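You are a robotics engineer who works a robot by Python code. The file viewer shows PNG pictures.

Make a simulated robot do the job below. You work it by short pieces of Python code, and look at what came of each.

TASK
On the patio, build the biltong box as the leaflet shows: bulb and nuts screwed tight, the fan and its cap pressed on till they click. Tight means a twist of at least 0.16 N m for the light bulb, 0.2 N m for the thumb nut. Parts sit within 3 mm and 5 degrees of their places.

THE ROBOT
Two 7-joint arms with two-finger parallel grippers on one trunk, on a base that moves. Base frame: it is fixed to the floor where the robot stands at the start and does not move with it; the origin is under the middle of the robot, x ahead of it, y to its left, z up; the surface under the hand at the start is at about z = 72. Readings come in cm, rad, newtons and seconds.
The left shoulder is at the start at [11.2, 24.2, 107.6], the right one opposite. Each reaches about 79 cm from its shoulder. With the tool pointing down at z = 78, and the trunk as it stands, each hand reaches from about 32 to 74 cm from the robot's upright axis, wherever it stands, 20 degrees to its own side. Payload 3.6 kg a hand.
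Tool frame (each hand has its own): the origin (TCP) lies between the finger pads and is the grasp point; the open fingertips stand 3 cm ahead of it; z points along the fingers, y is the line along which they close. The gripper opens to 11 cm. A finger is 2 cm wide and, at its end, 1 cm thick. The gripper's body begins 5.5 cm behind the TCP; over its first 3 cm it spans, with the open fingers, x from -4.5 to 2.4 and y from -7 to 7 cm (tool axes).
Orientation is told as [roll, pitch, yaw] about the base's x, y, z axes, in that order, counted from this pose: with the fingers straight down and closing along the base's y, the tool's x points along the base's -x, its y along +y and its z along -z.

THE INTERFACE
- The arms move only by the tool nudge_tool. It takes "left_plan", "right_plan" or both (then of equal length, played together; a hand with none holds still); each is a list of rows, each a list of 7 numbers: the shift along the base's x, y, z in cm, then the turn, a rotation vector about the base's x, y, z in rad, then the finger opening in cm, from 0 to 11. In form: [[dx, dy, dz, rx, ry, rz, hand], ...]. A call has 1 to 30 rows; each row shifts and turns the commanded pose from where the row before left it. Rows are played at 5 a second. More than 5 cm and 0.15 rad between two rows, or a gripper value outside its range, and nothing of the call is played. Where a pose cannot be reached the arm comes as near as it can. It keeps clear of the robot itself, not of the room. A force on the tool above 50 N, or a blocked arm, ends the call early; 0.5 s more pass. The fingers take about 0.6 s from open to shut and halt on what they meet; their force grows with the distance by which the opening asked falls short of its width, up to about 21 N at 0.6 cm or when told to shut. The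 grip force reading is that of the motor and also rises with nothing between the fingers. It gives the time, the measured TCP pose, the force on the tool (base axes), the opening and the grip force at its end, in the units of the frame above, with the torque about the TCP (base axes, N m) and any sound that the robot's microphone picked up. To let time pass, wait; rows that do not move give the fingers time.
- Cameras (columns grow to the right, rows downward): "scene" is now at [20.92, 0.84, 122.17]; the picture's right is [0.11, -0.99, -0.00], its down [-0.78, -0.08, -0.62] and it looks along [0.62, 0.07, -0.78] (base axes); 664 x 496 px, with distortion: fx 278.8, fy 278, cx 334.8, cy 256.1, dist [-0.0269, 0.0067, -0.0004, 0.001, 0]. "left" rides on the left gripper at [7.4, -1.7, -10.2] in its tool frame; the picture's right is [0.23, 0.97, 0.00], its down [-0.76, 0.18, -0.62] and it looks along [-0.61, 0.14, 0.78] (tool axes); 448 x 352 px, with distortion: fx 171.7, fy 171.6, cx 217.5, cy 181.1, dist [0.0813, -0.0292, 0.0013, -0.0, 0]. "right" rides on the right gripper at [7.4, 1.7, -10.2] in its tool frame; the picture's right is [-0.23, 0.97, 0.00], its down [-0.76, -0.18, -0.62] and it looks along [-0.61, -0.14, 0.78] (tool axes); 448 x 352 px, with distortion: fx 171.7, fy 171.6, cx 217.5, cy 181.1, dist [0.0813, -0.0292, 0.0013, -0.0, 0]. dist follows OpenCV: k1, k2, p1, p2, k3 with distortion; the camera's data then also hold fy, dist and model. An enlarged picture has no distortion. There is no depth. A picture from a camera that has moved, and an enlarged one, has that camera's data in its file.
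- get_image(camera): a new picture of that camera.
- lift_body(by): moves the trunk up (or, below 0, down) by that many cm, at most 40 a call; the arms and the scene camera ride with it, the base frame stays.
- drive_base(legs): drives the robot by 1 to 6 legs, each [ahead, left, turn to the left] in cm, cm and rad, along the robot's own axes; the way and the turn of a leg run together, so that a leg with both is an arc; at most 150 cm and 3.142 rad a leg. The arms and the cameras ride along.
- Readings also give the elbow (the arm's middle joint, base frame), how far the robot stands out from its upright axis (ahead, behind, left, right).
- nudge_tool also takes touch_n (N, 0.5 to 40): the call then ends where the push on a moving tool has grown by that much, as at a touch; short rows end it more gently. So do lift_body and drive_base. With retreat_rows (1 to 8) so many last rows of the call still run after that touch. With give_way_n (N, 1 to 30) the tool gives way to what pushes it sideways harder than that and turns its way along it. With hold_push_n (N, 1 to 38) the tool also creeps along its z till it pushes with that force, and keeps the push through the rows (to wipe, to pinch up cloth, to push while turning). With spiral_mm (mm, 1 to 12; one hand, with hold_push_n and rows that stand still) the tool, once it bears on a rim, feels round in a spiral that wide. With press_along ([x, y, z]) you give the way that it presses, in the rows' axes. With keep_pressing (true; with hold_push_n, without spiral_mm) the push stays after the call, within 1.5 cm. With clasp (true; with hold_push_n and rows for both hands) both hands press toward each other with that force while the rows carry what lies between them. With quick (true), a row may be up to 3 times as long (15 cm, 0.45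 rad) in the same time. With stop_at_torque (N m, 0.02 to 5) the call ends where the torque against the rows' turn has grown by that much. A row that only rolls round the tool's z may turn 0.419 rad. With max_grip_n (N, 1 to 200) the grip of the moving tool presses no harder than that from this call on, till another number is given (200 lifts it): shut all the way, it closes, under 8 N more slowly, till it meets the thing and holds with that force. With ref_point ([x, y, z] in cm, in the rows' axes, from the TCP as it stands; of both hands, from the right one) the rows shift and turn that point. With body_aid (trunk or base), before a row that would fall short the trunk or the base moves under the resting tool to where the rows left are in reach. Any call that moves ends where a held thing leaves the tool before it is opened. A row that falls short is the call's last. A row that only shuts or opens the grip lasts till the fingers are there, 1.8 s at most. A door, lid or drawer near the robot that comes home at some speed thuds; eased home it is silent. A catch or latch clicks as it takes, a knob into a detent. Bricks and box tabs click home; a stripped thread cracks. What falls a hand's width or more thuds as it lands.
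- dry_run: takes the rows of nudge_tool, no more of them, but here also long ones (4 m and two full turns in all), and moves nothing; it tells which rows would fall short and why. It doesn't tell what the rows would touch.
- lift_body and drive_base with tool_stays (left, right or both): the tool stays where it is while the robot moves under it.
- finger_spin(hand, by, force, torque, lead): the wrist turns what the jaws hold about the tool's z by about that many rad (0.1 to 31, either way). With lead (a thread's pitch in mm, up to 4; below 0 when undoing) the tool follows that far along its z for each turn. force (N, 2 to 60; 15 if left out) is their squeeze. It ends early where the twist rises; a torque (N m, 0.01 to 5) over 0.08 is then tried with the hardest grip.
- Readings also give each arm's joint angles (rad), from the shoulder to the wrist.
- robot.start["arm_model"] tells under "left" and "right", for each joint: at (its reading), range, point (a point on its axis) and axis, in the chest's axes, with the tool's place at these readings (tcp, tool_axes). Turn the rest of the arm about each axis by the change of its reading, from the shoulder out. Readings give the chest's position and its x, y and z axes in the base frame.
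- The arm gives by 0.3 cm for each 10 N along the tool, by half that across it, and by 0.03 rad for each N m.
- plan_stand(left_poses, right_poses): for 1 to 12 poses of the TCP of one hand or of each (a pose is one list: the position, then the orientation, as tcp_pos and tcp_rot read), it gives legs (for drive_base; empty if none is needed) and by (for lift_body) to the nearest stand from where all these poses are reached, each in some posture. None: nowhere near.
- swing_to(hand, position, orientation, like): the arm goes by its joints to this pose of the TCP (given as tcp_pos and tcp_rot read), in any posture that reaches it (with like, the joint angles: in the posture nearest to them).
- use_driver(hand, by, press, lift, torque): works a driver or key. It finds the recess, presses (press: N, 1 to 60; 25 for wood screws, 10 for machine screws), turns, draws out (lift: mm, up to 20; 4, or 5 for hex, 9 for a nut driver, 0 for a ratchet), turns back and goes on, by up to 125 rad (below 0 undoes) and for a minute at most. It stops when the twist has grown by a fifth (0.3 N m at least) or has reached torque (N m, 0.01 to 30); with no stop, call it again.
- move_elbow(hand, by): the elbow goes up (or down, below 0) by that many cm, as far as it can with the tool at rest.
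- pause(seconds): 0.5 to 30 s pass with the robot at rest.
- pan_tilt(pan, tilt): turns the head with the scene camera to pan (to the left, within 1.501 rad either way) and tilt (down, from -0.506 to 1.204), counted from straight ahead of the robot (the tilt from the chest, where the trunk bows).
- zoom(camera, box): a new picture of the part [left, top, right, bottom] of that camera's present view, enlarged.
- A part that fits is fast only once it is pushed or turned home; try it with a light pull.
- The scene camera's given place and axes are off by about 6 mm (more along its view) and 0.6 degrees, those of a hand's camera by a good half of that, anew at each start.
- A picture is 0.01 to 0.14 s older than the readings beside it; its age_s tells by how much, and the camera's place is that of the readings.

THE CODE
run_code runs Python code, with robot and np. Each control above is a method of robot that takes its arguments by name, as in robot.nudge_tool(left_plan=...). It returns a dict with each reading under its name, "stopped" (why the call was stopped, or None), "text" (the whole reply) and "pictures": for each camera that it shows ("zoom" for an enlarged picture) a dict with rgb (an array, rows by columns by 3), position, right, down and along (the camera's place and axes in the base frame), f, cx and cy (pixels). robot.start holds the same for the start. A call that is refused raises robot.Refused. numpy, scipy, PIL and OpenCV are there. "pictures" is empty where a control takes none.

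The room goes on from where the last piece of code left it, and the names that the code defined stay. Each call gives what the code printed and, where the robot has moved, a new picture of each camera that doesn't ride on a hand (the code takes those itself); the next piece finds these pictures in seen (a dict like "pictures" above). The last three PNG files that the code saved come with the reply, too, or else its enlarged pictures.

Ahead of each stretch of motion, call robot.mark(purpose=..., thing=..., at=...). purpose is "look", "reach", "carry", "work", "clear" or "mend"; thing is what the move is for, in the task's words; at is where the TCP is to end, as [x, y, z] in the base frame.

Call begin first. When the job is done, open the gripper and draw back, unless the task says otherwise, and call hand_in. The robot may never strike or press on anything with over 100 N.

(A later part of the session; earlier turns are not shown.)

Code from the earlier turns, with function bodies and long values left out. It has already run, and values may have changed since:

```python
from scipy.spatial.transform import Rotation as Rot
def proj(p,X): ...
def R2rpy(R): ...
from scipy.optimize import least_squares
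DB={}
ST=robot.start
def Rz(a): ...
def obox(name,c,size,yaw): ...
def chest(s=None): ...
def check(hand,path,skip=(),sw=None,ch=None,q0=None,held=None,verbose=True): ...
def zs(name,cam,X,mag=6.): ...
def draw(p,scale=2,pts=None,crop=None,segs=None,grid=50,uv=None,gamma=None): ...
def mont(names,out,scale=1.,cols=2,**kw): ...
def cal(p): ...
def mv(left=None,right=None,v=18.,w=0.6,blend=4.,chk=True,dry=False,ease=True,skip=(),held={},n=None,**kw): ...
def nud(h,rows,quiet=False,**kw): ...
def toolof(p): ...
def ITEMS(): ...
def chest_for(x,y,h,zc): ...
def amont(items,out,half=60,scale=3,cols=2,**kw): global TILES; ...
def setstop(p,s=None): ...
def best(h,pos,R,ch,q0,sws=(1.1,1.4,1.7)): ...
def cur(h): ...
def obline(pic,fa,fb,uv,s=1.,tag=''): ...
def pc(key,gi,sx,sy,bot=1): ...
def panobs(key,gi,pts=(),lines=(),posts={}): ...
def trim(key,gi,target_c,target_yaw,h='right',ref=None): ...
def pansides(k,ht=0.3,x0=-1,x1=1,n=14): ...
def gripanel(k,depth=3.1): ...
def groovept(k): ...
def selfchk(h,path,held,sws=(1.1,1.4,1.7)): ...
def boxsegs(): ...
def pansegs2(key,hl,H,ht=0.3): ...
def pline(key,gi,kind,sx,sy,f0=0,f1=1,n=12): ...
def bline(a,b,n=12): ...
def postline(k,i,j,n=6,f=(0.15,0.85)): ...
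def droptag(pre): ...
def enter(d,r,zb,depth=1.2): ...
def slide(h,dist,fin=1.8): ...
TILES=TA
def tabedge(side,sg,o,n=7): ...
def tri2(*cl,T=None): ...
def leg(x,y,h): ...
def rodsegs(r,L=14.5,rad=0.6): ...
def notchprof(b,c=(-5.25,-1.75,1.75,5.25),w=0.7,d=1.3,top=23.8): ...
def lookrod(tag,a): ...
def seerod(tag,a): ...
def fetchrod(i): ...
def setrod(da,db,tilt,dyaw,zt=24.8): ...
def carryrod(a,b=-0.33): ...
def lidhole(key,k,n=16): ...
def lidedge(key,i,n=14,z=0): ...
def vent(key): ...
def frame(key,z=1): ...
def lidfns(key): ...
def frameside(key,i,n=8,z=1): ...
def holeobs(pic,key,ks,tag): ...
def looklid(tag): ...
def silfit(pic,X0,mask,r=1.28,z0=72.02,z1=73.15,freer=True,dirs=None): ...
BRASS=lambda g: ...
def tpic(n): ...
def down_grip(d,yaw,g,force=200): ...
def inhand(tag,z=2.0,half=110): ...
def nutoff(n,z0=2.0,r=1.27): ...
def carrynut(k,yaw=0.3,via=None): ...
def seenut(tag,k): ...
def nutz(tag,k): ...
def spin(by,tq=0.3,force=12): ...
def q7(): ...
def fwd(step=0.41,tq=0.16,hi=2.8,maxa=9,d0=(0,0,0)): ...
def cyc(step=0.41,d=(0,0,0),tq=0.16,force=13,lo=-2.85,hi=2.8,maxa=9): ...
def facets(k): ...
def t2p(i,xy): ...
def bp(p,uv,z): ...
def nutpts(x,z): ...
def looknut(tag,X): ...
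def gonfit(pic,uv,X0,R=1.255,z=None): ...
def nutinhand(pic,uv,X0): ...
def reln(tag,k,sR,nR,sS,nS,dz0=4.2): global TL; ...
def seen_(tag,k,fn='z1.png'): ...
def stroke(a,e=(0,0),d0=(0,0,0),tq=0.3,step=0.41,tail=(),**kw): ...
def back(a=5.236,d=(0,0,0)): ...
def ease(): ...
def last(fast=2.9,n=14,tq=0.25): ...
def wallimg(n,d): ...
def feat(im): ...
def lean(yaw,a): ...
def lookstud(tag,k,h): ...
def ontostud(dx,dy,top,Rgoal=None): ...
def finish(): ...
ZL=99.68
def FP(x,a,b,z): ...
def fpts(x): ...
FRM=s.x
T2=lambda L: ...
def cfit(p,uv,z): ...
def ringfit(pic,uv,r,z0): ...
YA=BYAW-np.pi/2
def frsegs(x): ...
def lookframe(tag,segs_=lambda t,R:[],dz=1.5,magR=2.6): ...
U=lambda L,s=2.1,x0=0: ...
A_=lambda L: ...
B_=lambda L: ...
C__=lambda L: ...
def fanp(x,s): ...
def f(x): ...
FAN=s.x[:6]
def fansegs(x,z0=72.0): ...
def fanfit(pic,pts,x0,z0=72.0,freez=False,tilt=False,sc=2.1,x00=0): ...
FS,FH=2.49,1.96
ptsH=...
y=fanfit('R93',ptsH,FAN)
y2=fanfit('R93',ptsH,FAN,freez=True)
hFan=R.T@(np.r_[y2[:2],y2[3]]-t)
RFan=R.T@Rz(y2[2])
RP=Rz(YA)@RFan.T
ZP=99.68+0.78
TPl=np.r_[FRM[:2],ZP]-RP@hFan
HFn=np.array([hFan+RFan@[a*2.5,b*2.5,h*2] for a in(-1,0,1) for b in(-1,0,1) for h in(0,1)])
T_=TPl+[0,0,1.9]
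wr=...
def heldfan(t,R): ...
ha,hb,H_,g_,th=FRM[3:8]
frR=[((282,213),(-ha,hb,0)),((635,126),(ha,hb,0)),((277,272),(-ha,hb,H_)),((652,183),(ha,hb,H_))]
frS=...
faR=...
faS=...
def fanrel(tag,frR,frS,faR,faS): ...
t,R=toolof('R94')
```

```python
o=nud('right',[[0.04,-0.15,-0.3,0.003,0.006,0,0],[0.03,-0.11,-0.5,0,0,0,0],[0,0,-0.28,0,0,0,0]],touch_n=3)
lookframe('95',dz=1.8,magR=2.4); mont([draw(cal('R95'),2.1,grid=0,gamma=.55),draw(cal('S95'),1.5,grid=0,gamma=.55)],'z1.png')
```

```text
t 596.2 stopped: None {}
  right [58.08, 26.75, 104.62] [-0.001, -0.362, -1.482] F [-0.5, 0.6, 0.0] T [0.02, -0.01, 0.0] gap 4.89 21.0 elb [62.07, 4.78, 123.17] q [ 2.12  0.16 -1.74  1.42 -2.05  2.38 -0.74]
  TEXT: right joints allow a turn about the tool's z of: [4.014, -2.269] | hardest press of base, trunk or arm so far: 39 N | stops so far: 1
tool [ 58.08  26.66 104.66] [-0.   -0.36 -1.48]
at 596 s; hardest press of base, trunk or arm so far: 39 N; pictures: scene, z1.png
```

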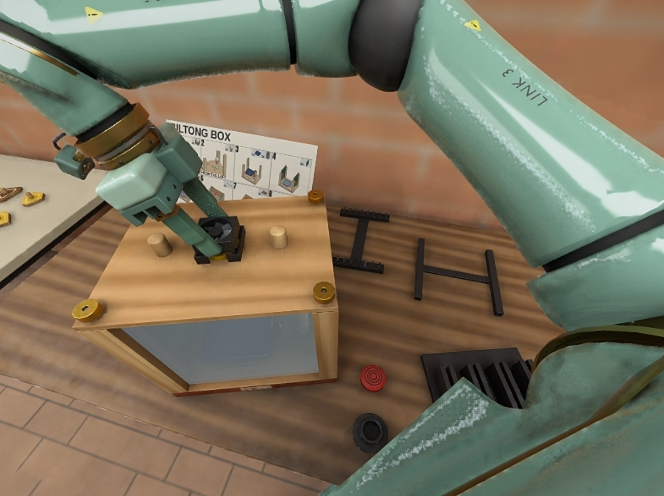

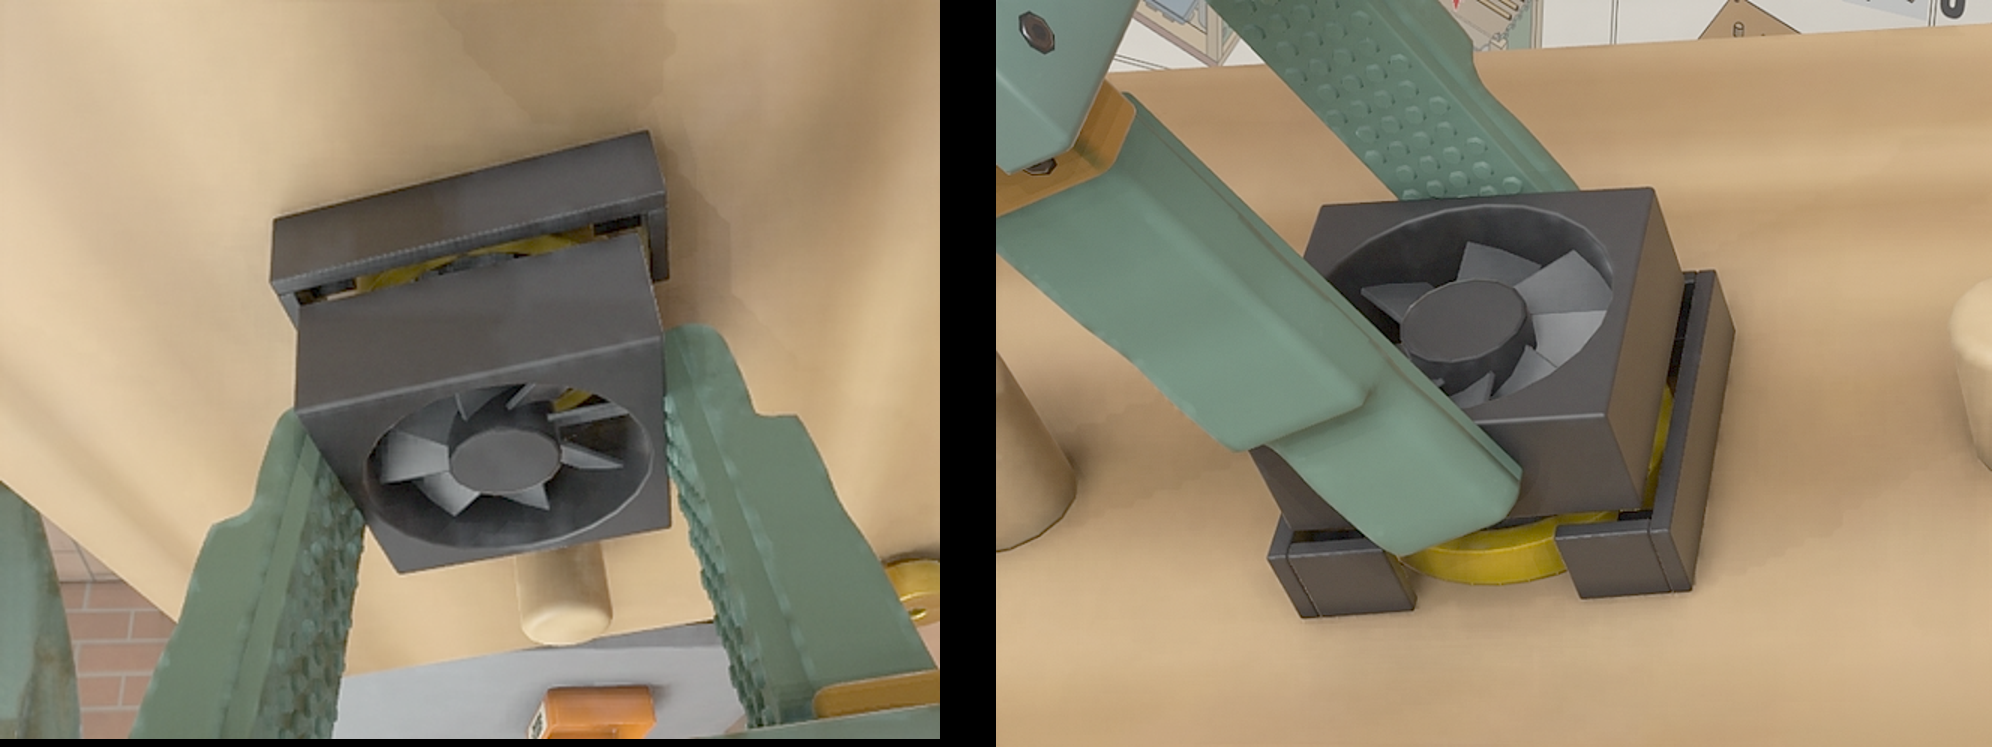

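```python
frR=[((274,219),(-ha,hb,0)),((649,130),(ha,hb,0)),((270,281),(-ha,hb,H_)),((666,190),(ha,hb,H_)),((669,277),(ha,g_,H_))]
frS=[((1268,558),(-ha,hb,H_)),((1302,618),(-ha,hb,0)),((1416,609),(-ha,g_,0)),((1582,599),(-ha,-g_,0)),((1693,590),(-ha,-hb,0)),((1714,270),(ha,-hb,H_)),((1735,330),(ha,-hb,0)),((1556,539),(-ha,-g_,H_))]
faR=[((296,412),(-1,-1,1)),((664,336),(-1,1,1)),((671,526),(1,1,1)),((400,573),(1,-1,1)),((299,307),(-1,-1,0)),((639,232),(-1,1,0))]
faS=[((1321,206),(-1,1,1)),((1651,187),(1,1,1)),((1603,415),(1,-1,1)),((1683,279),(1,1,0)),((1641,508),(1,-1,0)),((1291,531),(-1,-1,0))]
yf=fanrel('95',frR,frS,faR,faS)
```

```text
off [-0.09  0.02] bottom over lid 1.58 tilt [0.004, -0.0] dyaw 0.000 cams [ 0.1  -0.11 -0.06  0.    0.   -0.02] size [2.47 1.93] rms 0.44
at 596 s; hardest press of base, trunk or arm so far: 39 N; pictures: none, as the robot has not moved
```

```python
z0=cur('right')[0][2]
o=nud('right',[[0.08,-0.02,-0.08,0,0,0,0]]+[[0,0,-0.15,0,0,0,0]]*7,touch_n=4)
print('bottom over lid about %.2f'%(1.58+cur('right')[0][2]-z0)); print(o['text'][-400:])
lookframe('96',dz=1.5,magR=2.4); mont([draw(cal('R96'),2.1,grid=0,gamma=.55),draw(cal('S96'),1.5,grid=0,gamma=.55)],'z1.png')
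```

```text
t 598.0 stopped: stopped in row 7 (right hand): the force on the tool changed by as much as was asked; the commanded pose now lies on the row's line, as far along as the tool got {'heard': 'snap'}
  right [58.09, 26.79, 104.02] [-0.005, -0.368, -1.484] F [0.0, 3.1, -2.8] T [-0.02, -0.01, -0.03] gap 4.89 21.5 elb [61.63, 4.68, 123.05] q [ 2.1   0.16 -1.75  1.43 -2.06  2.37 -0.72]
  TEXT: right joints allow a turn about the tool's z of: [4.014, -2.269] | heard: snap | hardest press of base, trunk or arm so far: 39 N | stops so far: 1 | stopped in row 7 (right hand): the force on the tool changed by as much as was asked; the commanded pose now lies on the row's line, as far along as the tool got
bottom over lid about 0.94
chest position: [20.94, 9.14, 113.48]
chest axes: [[0.813, 0.5468, -0.2001], [-0.5582, 0.8297, -0.0006], [0.1657, 0.1122, 0.9798]]
head pan, tilt: [-0.599, 0.85]
heard: snap
hardest press of base, trunk or arm so far: 39 N
stops so far: 1
stopped in row 7 (right hand): the force on the tool changed by as much as was asked; the commanded pose now lies on the row's line, as far along as the tool got
tool [ 58.1   26.68 103.97] [-0.   -0.37 -1.48]
at 598 s; hardest press of base, trunk or arm so far: 39 N; pictures: scene, z1.png
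```

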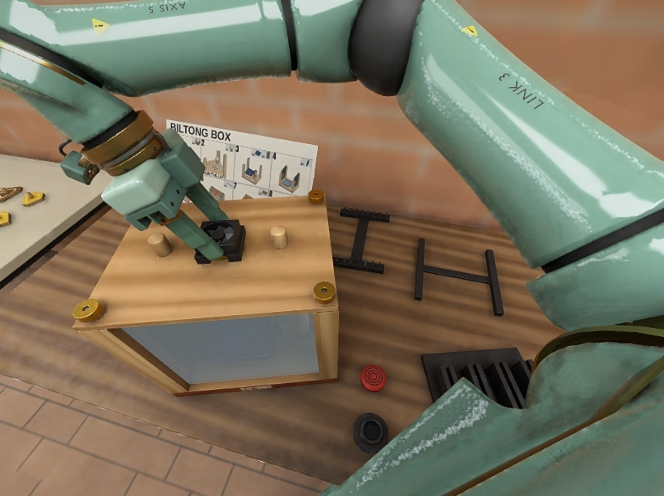

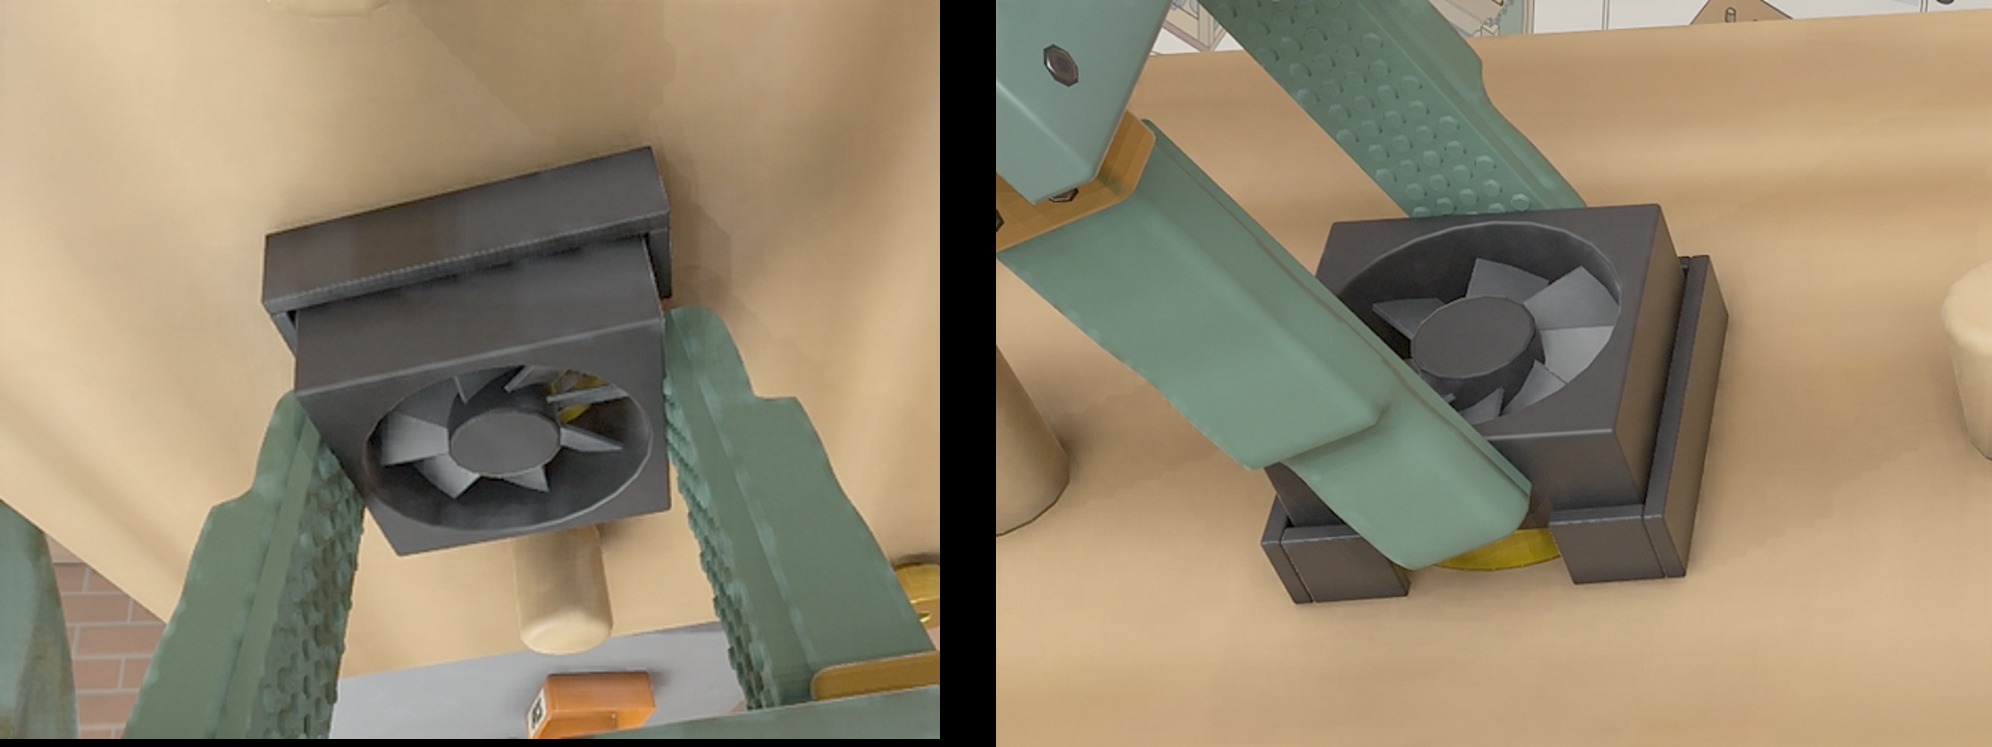

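```python
frR=[((267,235),(-ha,hb,0)),((651,146),(ha,hb,0)),((262,301),(-ha,hb,H_)),((669,208),(ha,hb,H_)),((671,296),(ha,g_,H_))]
frS=[((1262,544),(-ha,hb,H_)),((1296,603),(-ha,hb,0)),((1409,594),(-ha,g_,0)),((1575,584),(-ha,-g_,0)),((1686,575),(-ha,-hb,0)),((1708,255),(ha,-hb,H_)),((1728,315),(ha,-hb,0)),((1549,525),(-ha,-g_,H_))]
faR=[((295,395),(-1,-1,1)),((664,318),(-1,1,1)),((671,507),(1,1,1)),((400,555),(1,-1,1))]
faS=[((1333,223),(-1,1,1)),((1659,204),(1,1,1)),((1613,431),(1,-1,1))]
def fanrel2(*a):
    y=fanrel(*a); print('top over lid %.2f'%(y[2]+y[13]-ZL)); return y
yf=fanrel2('96',frR,frS,faR,faS)
```

```text
off [-4.89  6.33] bottom over lid -907.21 tilt [0.007, 0.005] dyaw 0.000 cams [ 0.03 -0.1  -0.04  0.03  0.02 -0.04] size [  2.47 910.04] rms 0.34
top over lid 2.82
at 598 s; hardest press of base, trunk or arm so far: 39 N; pictures: none, as the robot has not moved
```

```python
t,R=cur('right'); robot.mark(purpose='work',thing='fan',at=[float(t[0]),float(t[1]),float(t[2]-0.15)])
o=nud('right',[[0,0.04,-0.15,0,0,0,0]]+[[0,0,-0.13,0,0,0,0]]*4+[[0,0,0,0,0,0,0]]*2,touch_n=18)
lookframe('97',dz=1.5,magR=2.4); mont([draw(cal('R97'),2.1,grid=0,gamma=.55),draw(cal('S97'),1.5,grid=0,gamma=.55)],'z1.png')
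```

```text
t 599.6 stopped: None {}
  right [58.08, 26.79, 104.02] [-0.003, -0.368, -1.484] F [1.2, 1.3, 14.1] T [-0.17, 0.03, 0.06] gap 4.89 21.2 elb [62.01, 4.81, 122.61] q [ 2.1   0.16 -1.75  1.42 -2.06  2.37 -0.73]
  TEXT: right joints allow a turn about the tool's z of: [4.014, -2.269] | hardest press of base, trunk or arm so far: 39 N | stops so far: 1
tool [ 58.09  26.68 103.97] [-0.   -0.37 -1.48]
at 600 s; hardest press of base, trunk or arm so far: 39 N; pictures: scene, z1.png
```

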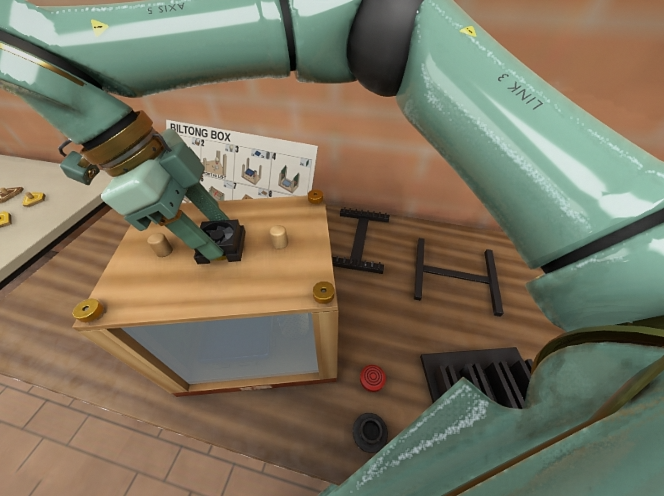

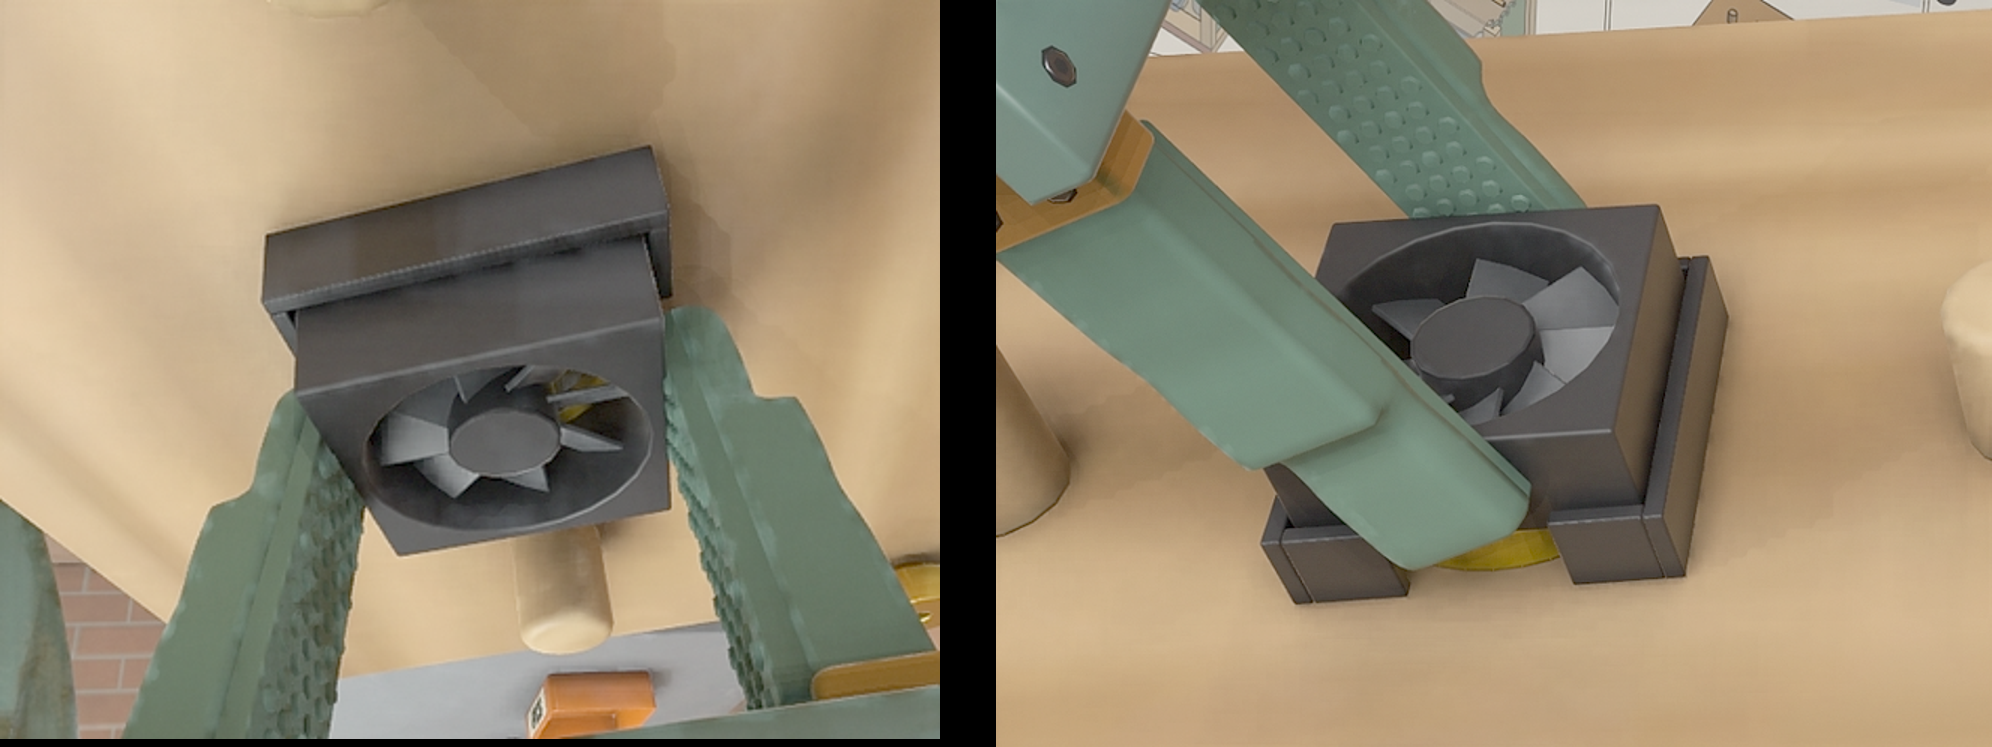

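```python
o=nud('right',[[0,0,0.25,0,0,0,0],[0,0,0.25,0,0,0,0],[0,0,0.15,0,0,0,0]]+[[0,0,0,0,0,0,0]]*2)
lookframe('98',dz=1.5,magR=2.4); mont([draw(cal('R98'),2.1,grid=0,gamma=.55),draw(cal('S98'),1.5,grid=0,gamma=.55)],'z1.png')
zs('S98cap','scene',[49.05,2.97,73],6); setstop('S98cap')
mont([draw(cal('S98cap'),4,crop=[220,140,440,360],grid=0),draw(cal('R32cap'),2.4,grid=0)],'z2.png')
for n in ['R32cap','S32cap','R11guard']: print(n,DB[n]['position'])
```

```text
t 600.7 stopped: None {}
  right [58.09, 26.79, 104.02] [-0.003, -0.368, -1.484] F [-0.8, 3.2, -2.3] T [-0.05, 0.01, -0.01] gap 4.89 20.6 elb [61.87, 4.65, 122.77] q [ 2.1   0.16 -1.75  1.43 -2.05  2.37 -0.72]
  TEXT: right joints allow a turn about the tool's z of: [4.014, -2.269] | hardest press of base, trunk or arm so far: 39 N | stops so far: 1
tool [ 58.1   26.67 103.97] [-0.   -0.37 -1.48]
R32cap [ 52.25  21.98 118.99]
S32cap [ 26.93   7.48 143.32]
R11guard [ 34.6  -18.17 127.45]
at 601 s; hardest press of base, trunk or arm so far: 39 N; pictures: scene, z1.png
```

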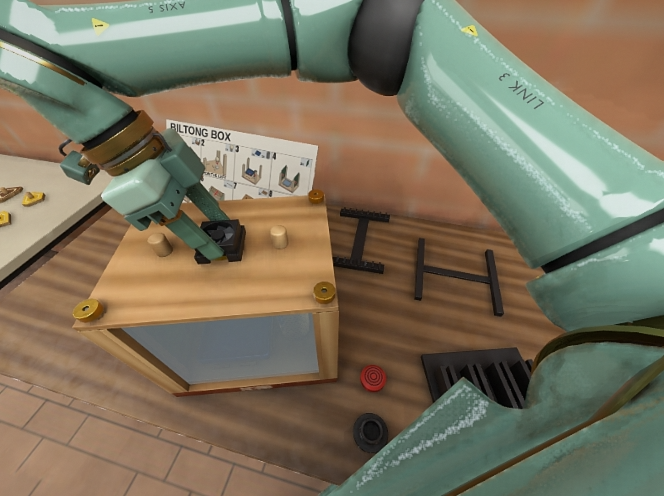

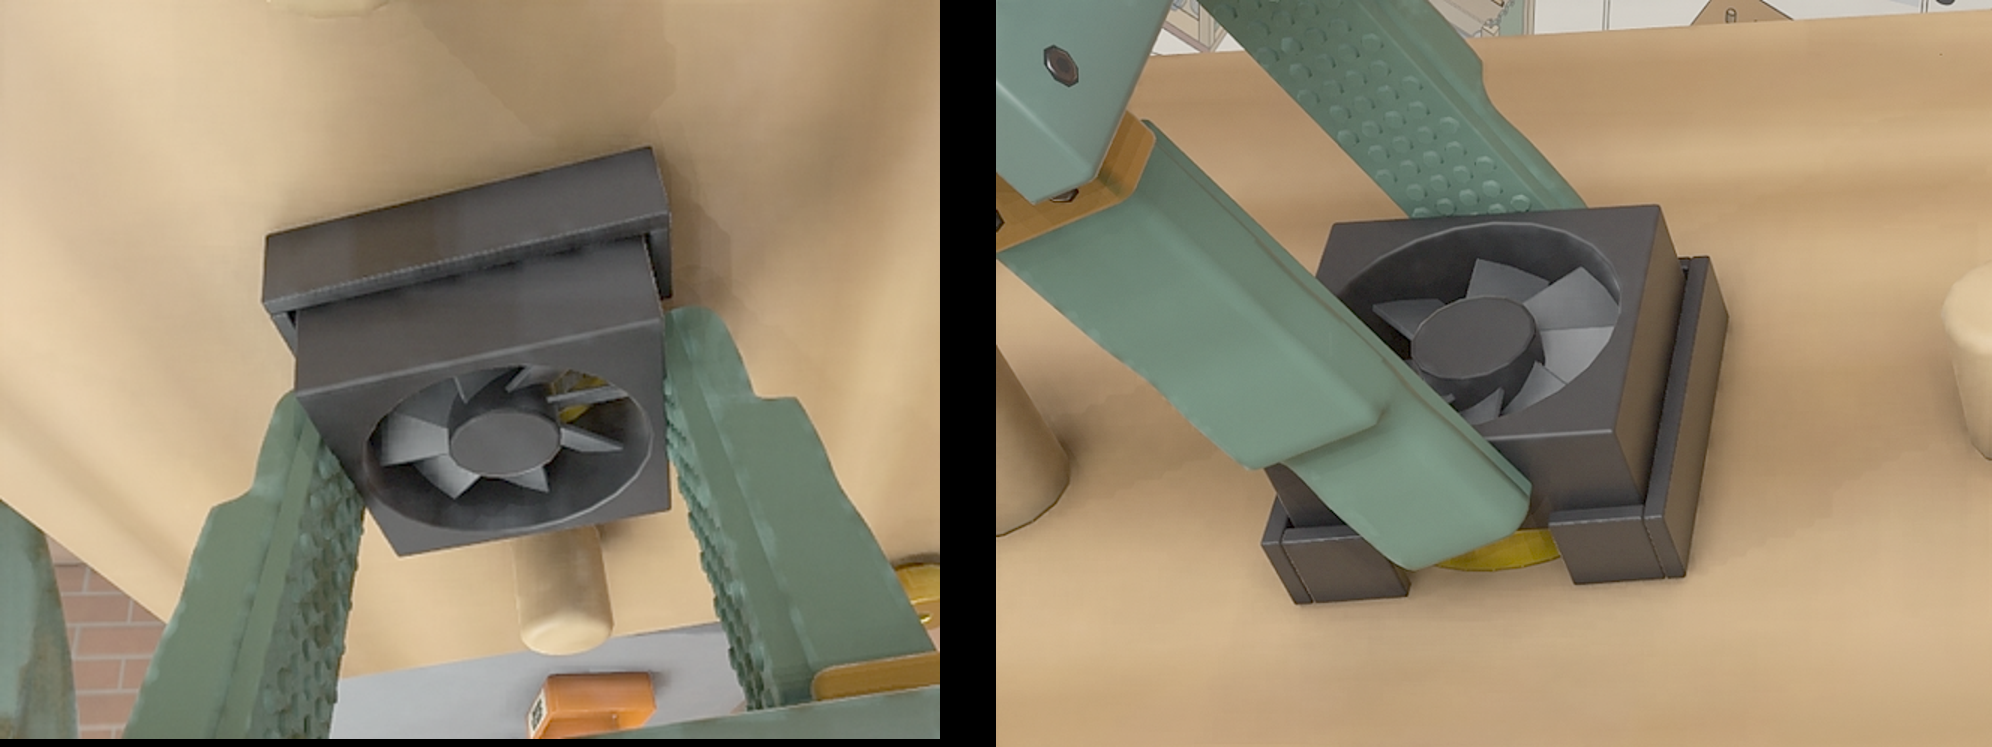

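```python
C0=np.array([49.05,2.97,73])
L_=[n for n in DB if n in('S98cap','R32cap','S32cap','S0bulb','R0bulb','L0bulb','S11guard','R11guard','L11guard','S12guard','R12guard','R13guard','S9guard','R49n','S0a','S0b','S0c')]
ok=[]
for n in L_:
    p=cal(n); u,v=proj(p,C0)[0]; H0,W0=p['rgb'].shape[:2]
    if 20<u<W0-20 and 20<v<H0-20 and (C0-p['position'])@p['along']>0: d=C0-p['position']; ok.append(n); print(n,round(u),round(v),'elev %.0f'%np.degrees(np.arcsin(-d[2]/np.linalg.norm(d))),'px/cm %.0f'%(p['f']/np.linalg.norm(d)))
amont([(n,C0) for n in ok[:6]],'z1.png',105,3,3,gamma=.7)
mont([draw(cal('R75'),3,crop=[150,230,350,352],grid=0),draw(cal('S2l3'),4,crop=[330,400,560,496],grid=0),draw(cal('S2l2'),5,crop=[120,90,290,230],grid=0),draw(cal('R73m'),6,crop=[230,160,330,240],grid=0)],'z2.png')
```

```text
S0bulb 375 108 elev 60 px/cm 29
R11guard 266 47 elev 64 px/cm 9
S32cap 323 244 elev 72 px/cm 22
R32cap 225 179 elev 67 px/cm 14
S98cap 318 243 elev 71 px/cm 28
at 601 s; hardest press of base, trunk or arm so far: 39 N; pictures: z1.png, z2.png
```

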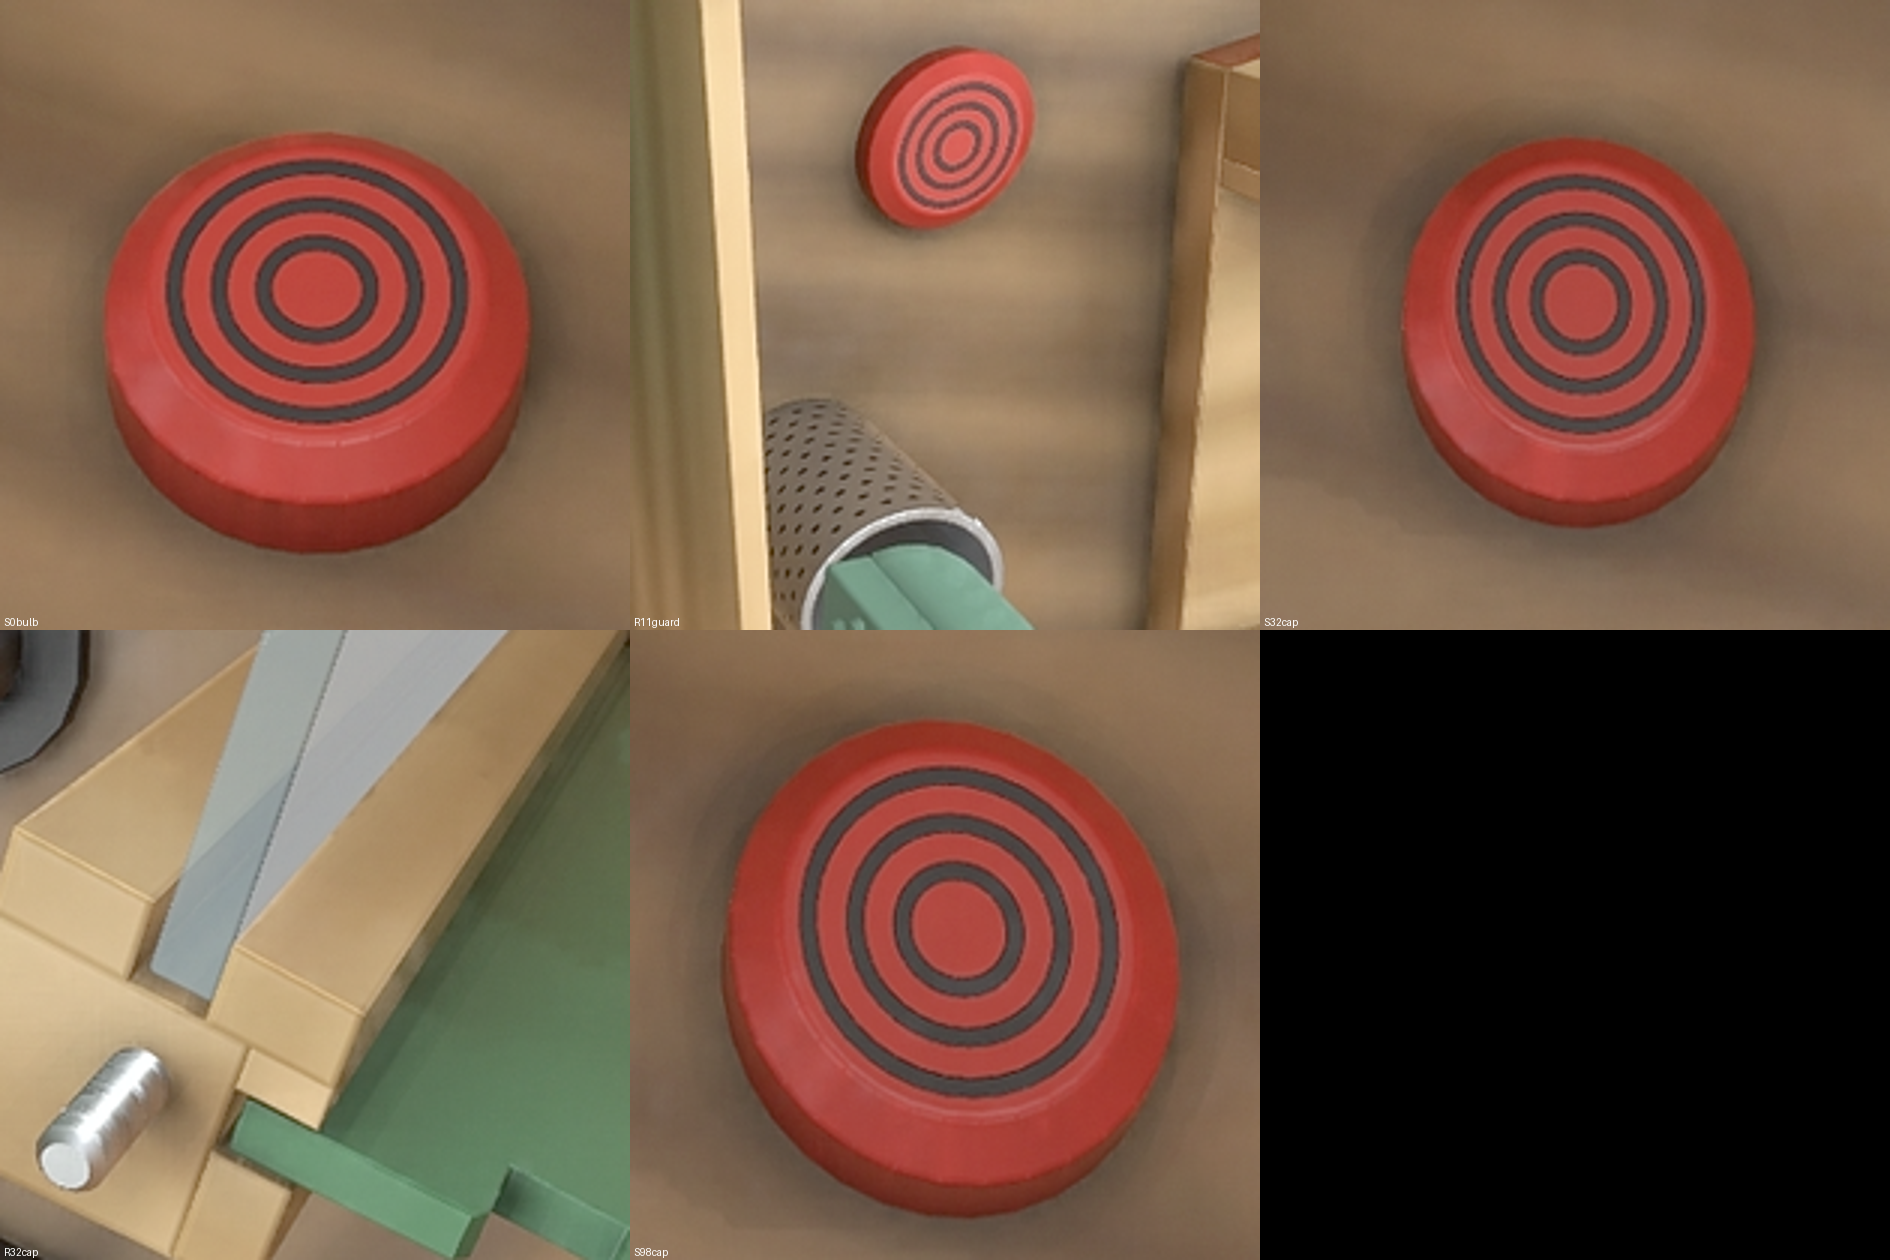

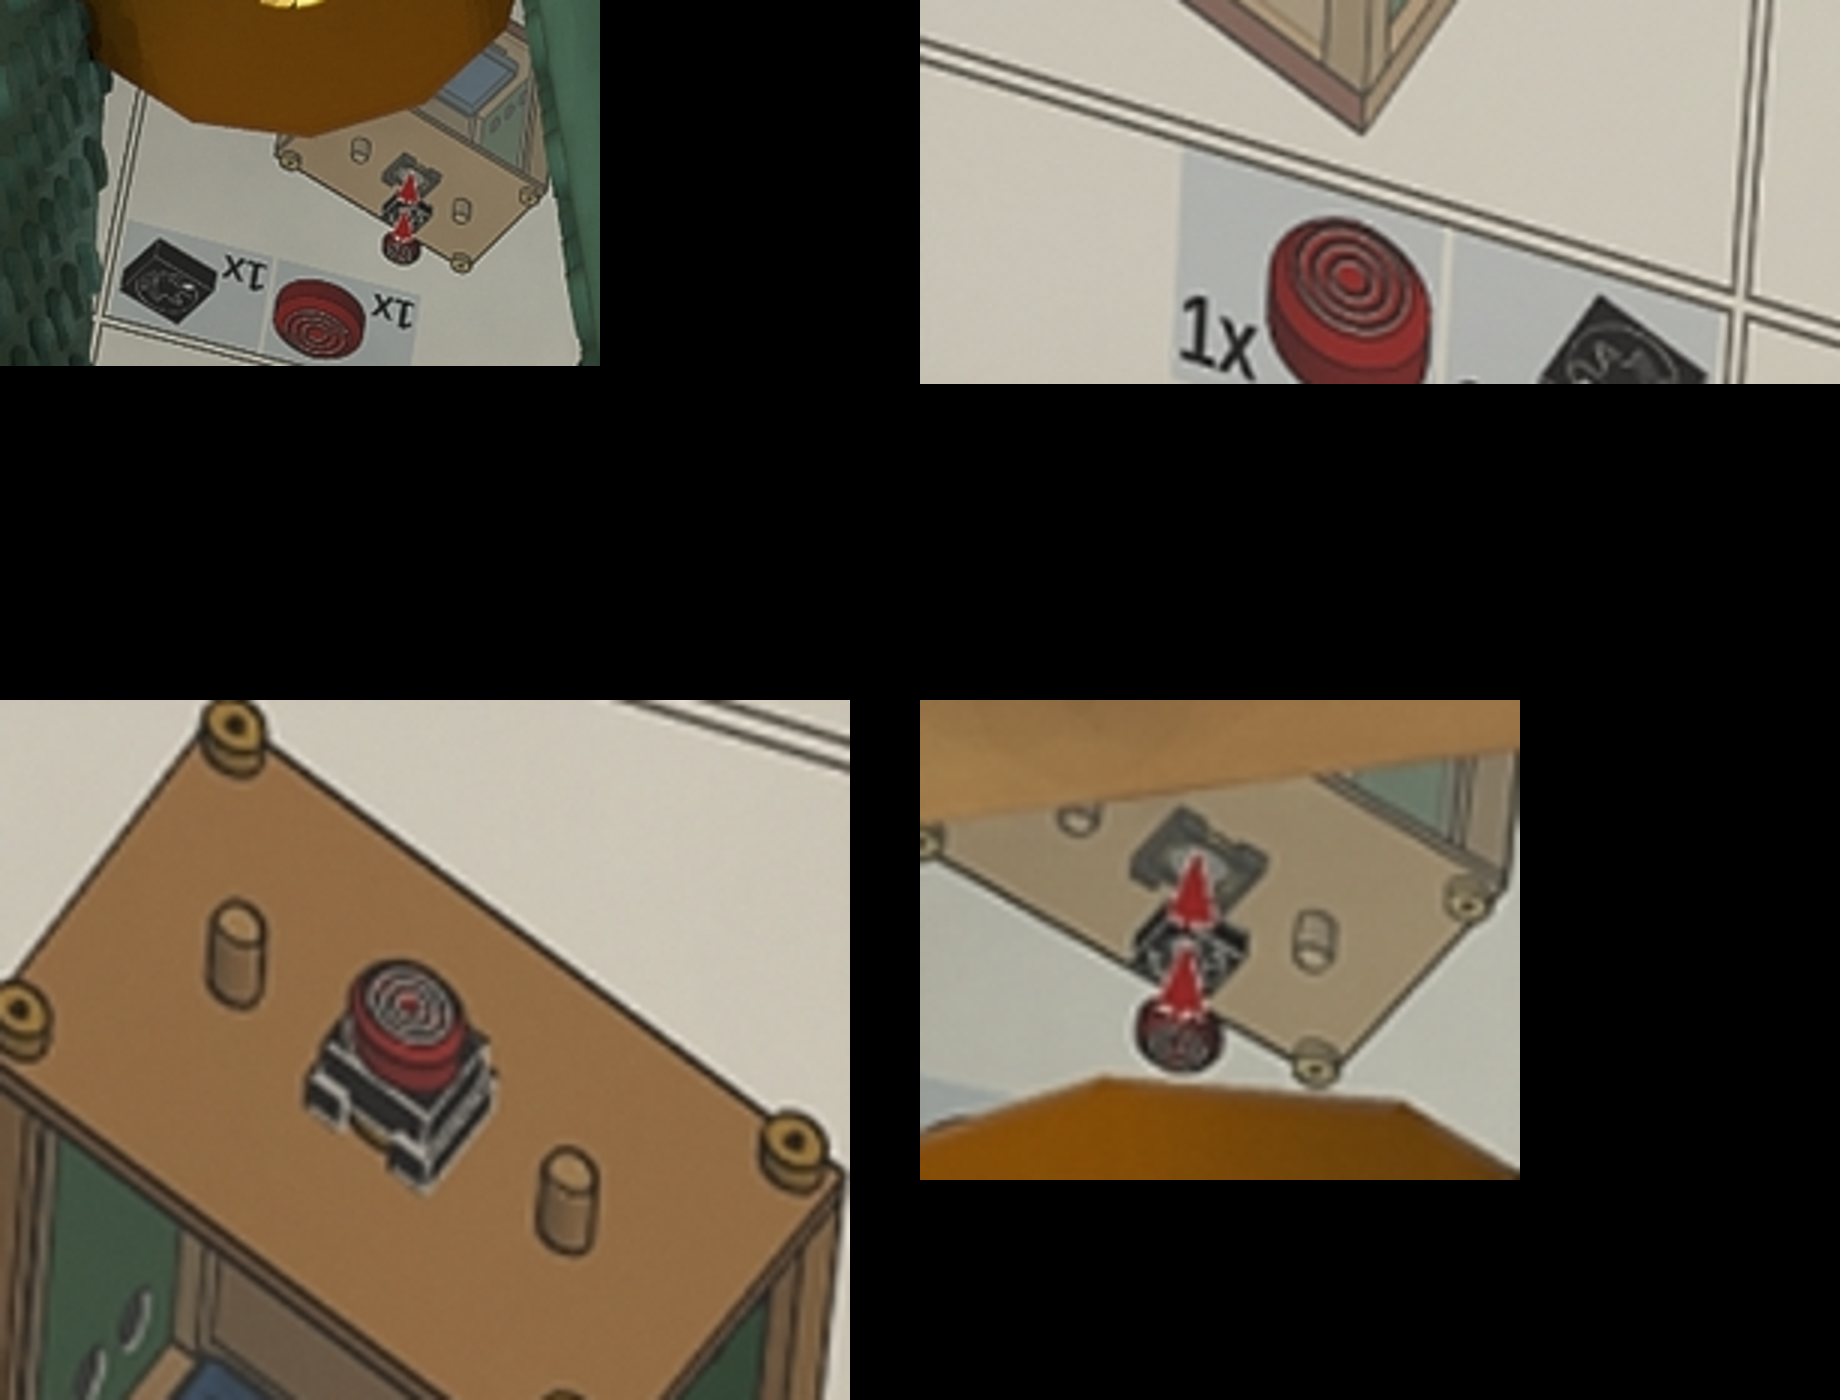

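```python
TL=list(TILES); print([t_[0] for t_ in TL])
def capf(y):
    r=[]
    for i,n,c,up,lo,off in [(0,'S0bulb',(317,288),[(104,330),(531,330),(317,503),(170,452),(465,452)],[(317,552),(200,522),(435,520)],y[6:8]),(4,'S98cap',(959,929),[(724,965),(1179,975),(955,1184),(800,1120),(1110,1135),(935,721)],[(965,1217),(840,1180),(1085,1180)],(0,0))]:
        p=cal(n); c0=y[:2]+off
        r+=list(bp(p,t2p(i,c),y[2])[0][:2]-c0); r+=list(np.linalg.norm(bp(p,t2p(i,up),y[3])[:,:2]-c0,axis=1)-y[5]); r+=list(np.linalg.norm(bp(p,t2p(i,lo),y[4])[:,:2]-c0,axis=1)-y[5])
    return np.r_[r,y[6:8]*0.3]
s=least_squares(capf,[49.05,2.97,73.7,73.15,72,2.4,0,0]); print(np.round(s.x,2).tolist(),np.abs(s.fun).max()); CAP=s.x
print(ST['trunk travel left (down, up)'],ST['chest position'])
obox('holder',[40.05,4.3,73.5],[6.6,6.6,3.2],0)
ch0=chest()
for up in (0,6,10,14):
    ch=(ch0[0]+[0,0,up],ch0[1])
    for yaw,a in [(1.66,0),(1.66,0.15),(1.0,0.15),(0.6,0.0),(2.2,0.15)]:
        R_=lean(yaw,a); X=np.r_[CAP[:2],72.7]-R_@[0,0,2.6]
        for q70 in(-2.5,2.5):
            m,q,sw=best('right',X,R_,ch,[1.5,1.0,-1.5,2.2,-2.1,1.5,q70])
            if m>0: print(up,yaw,a,'m %.2f'%m,q,sw)
```

```text
['S0bulb', 'R11guard', 'S32cap', 'R32cap', 'S98cap']
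[48.99, 2.96, 73.76, 73.22, 72.13, 2.41, -0.02, 0.02] 0.05367896513875925
[-24.7, 51.6] [20.93, 9.13, 113.48]
0 1.66 0 m 0.00 [ 1.38  0.95 -2.03  2.44 -2.79  1.54 -3.  ] 1.7
0 0.6 0.0 m 0.07 [ 1.38  0.95 -2.03  2.44 -2.79  1.54 -1.94] 1.7
0 2.2 0.15 m 0.07 [ 1.24  1.11 -1.88  2.44 -2.71  1.35  2.63] 1.7
6 2.2 0.15 m 0.08 [ 1.06  1.04 -1.84  2.27 -2.79  1.24  2.64] 1.7
10 2.2 0.15 m 0.05 [ 0.97  0.99 -1.82  2.13 -2.81  1.15  2.64] 1.7
14 2.2 0.15 m 0.05 [ 0.89  0.92 -1.8   1.99 -2.81  1.07  2.64] 1.7
at 601 s; hardest press of base, trunk or arm so far: 39 N; pictures: none, as the robot has not moved
```

```python
rx,ry,rh=ST['robot x, y, heading']
for zc in (113.4,119,124,130):
    ch=chest_for(rx,ry,rh,zc)
    for yaw,a in [(1.66,0),(1.2,0.0),(1.2,0.12),(0.8,0.12),(0.5,0.2)]:
        R_=lean(yaw,a); X=np.r_[CAP[:2],72.7]-R_@[0,0,2.6]
        m,q,sw=best('right',X,R_,ch,[1.3,1.0,-1.8,2.2,-2.4,1.4,-2.4],sws=(1.5,1.8,2.1))
        if m>0:
            print(zc,yaw,a,'m %.2f'%m,q,sw,end=' '); check('right',[(X,R_,6.4)],ch=ch,q0=q,sw=sw,skip=('holder',))
```

```text
113.4 1.66 0 m 0.06 [ 1.52  0.91 -2.18  2.45 -2.77  1.46 -2.88] 1.8 right 1 rows; ik err 0.000 margin [1.45 1.31 0.38 0.06 0.1  1.4  0.12] {'fingers': (6.0, 'lid', 0), 'body': (2.5, 'lid', 0), 'cam': (12.5, 'lid', 0), 'wrist': (1.0, 'lid', 0), 'forearm': (2.0, 'lid', 0), 'upper': (18.6, 'nutFR', 0)}
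113.4 1.2 0.0 m 0.06 [ 1.52  0.91 -2.18  2.45 -2.77  1.46 -2.42] 1.8 right 1 rows; ik err 0.000 margin [1.45 1.31 0.38 0.06 0.1  1.4  0.58] {'fingers': (5.3, 'lid', 0), 'body': (1.9, 'lid', 0), 'cam': (11.8, 'lid', 0), 'wrist': (1.0, 'lid', 0), 'forearm': (2.0, 'lid', 0), 'upper': (18.6, 'nutFR', 0)}
119 1.66 0 m 0.09 [ 1.58  0.68 -2.47  2.24 -2.71  1.11 -2.61] 2.1 right 1 rows; ik err 0.000 margin [1.39 1.08 0.09 0.27 0.16 1.75 0.39] {'fingers': (6.0, 'lid', 0), 'body': (2.5, 'lid', 0), 'cam': (12.5, 'lid', 0), 'wrist': (1.0, 'lid', 0), 'forearm': (2.0, 'lid', 0), 'upper': (20.1, 'nutFR', 0)}
119 1.2 0.0 m 0.09 [ 1.58  0.68 -2.47  2.24 -2.71  1.11 -2.15] 2.1 right 1 rows; ik err 0.000 margin [1.39 1.08 0.09 0.27 0.16 1.75 0.85] {'fingers': (5.3, 'lid', 0), 'body': (1.9, 'lid', 0), 'cam': (11.8, 'lid', 0), 'wrist': (1.0, 'lid', 0), 'forearm': (2.0, 'lid', 0), 'upper': (20.1, 'nutFR', 0)}
124 1.66 0 m 0.14 [ 1.4   0.64 -2.43  2.04 -2.68  1.01 -2.65] 2.1 right 1 rows; ik err 0.000 margin [1.57 1.04 0.14 0.48 0.18 1.85 0.35] {'fingers': (6.0, 'lid', 0), 'body': (2.5, 'lid', 0), 'cam': (12.5, 'lid', 0), 'wrist': (1.0, 'lid', 0), 'forearm': (2.0, 'lid', 0), 'upper': (21.6, 'lid', 0)}
124 1.2 0.0 m 0.14 [ 1.4   0.64 -2.43  2.04 -2.68  1.01 -2.19] 2.1 right 1 rows; ik err 0.000 margin [1.57 1.04 0.14 0.48 0.18 1.85 0.81] {'fingers': (5.3, 'lid', 0), 'body': (1.9, 'lid', 0), 'cam': (11.8, 'lid', 0), 'wrist': (1.0, 'lid', 0), 'forearm': (2.0, 'lid', 0), 'upper': (21.6, 'lid', 0)}
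130 1.66 0 m 0.20 [ 1.18  0.57 -2.36  1.76 -2.6   0.88 -2.73] 2.1 right 1 rows; ik err 0.000 margin [1.79 0.97 0.2  0.75 0.26 1.98 0.27] {'fingers': (6.0, 'lid', 0), 'body': (2.5, 'lid', 0), 'cam': (12.5, 'lid', 0), 'wrist': (1.0, 'lid', 0), 'forearm': (2.0, 'lid', 0), 'upper': (22.4, 'lid', 0)}
130 1.2 0.0 m 0.20 [ 1.18  0.57 -2.36  1.76 -2.6   0.88 -2.27] 2.1 right 1 rows; ik err 0.000 margin [1.79 0.97 0.2  0.75 0.26 1.98 0.73] {'fingers': (5.3, 'lid', 0), 'body': (1.9, 'lid', 0), 'cam': (11.8, 'lid', 0), 'wrist': (1.0, 'lid', 0), 'forearm': (2.0, 'lid', 0), 'upper': (22.4, 'lid', 0)}
130 1.2 0.12 m 0.02 [ 1.14  0.64 -2.35  1.81 -2.84  0.86 -2.12] 2.1 right 1 rows; ik err 0.000 margin [1.83 1.04 0.21 0.7  0.02 2.01 0.88] {'fingers': (5.5, 'lid', 0), 'body': (2.9, 'lid', 0), 'cam': (13.1, 'lid', 0), 'wrist': (2.8, 'lid', 0), 'forearm': (4.4, 'lid', 0), 'upper': (24.1, 'lid', 0)}
at 601 s; hardest press of base, trunk or arm so far: 39 N; pictures: none, as the robot has not moved
```

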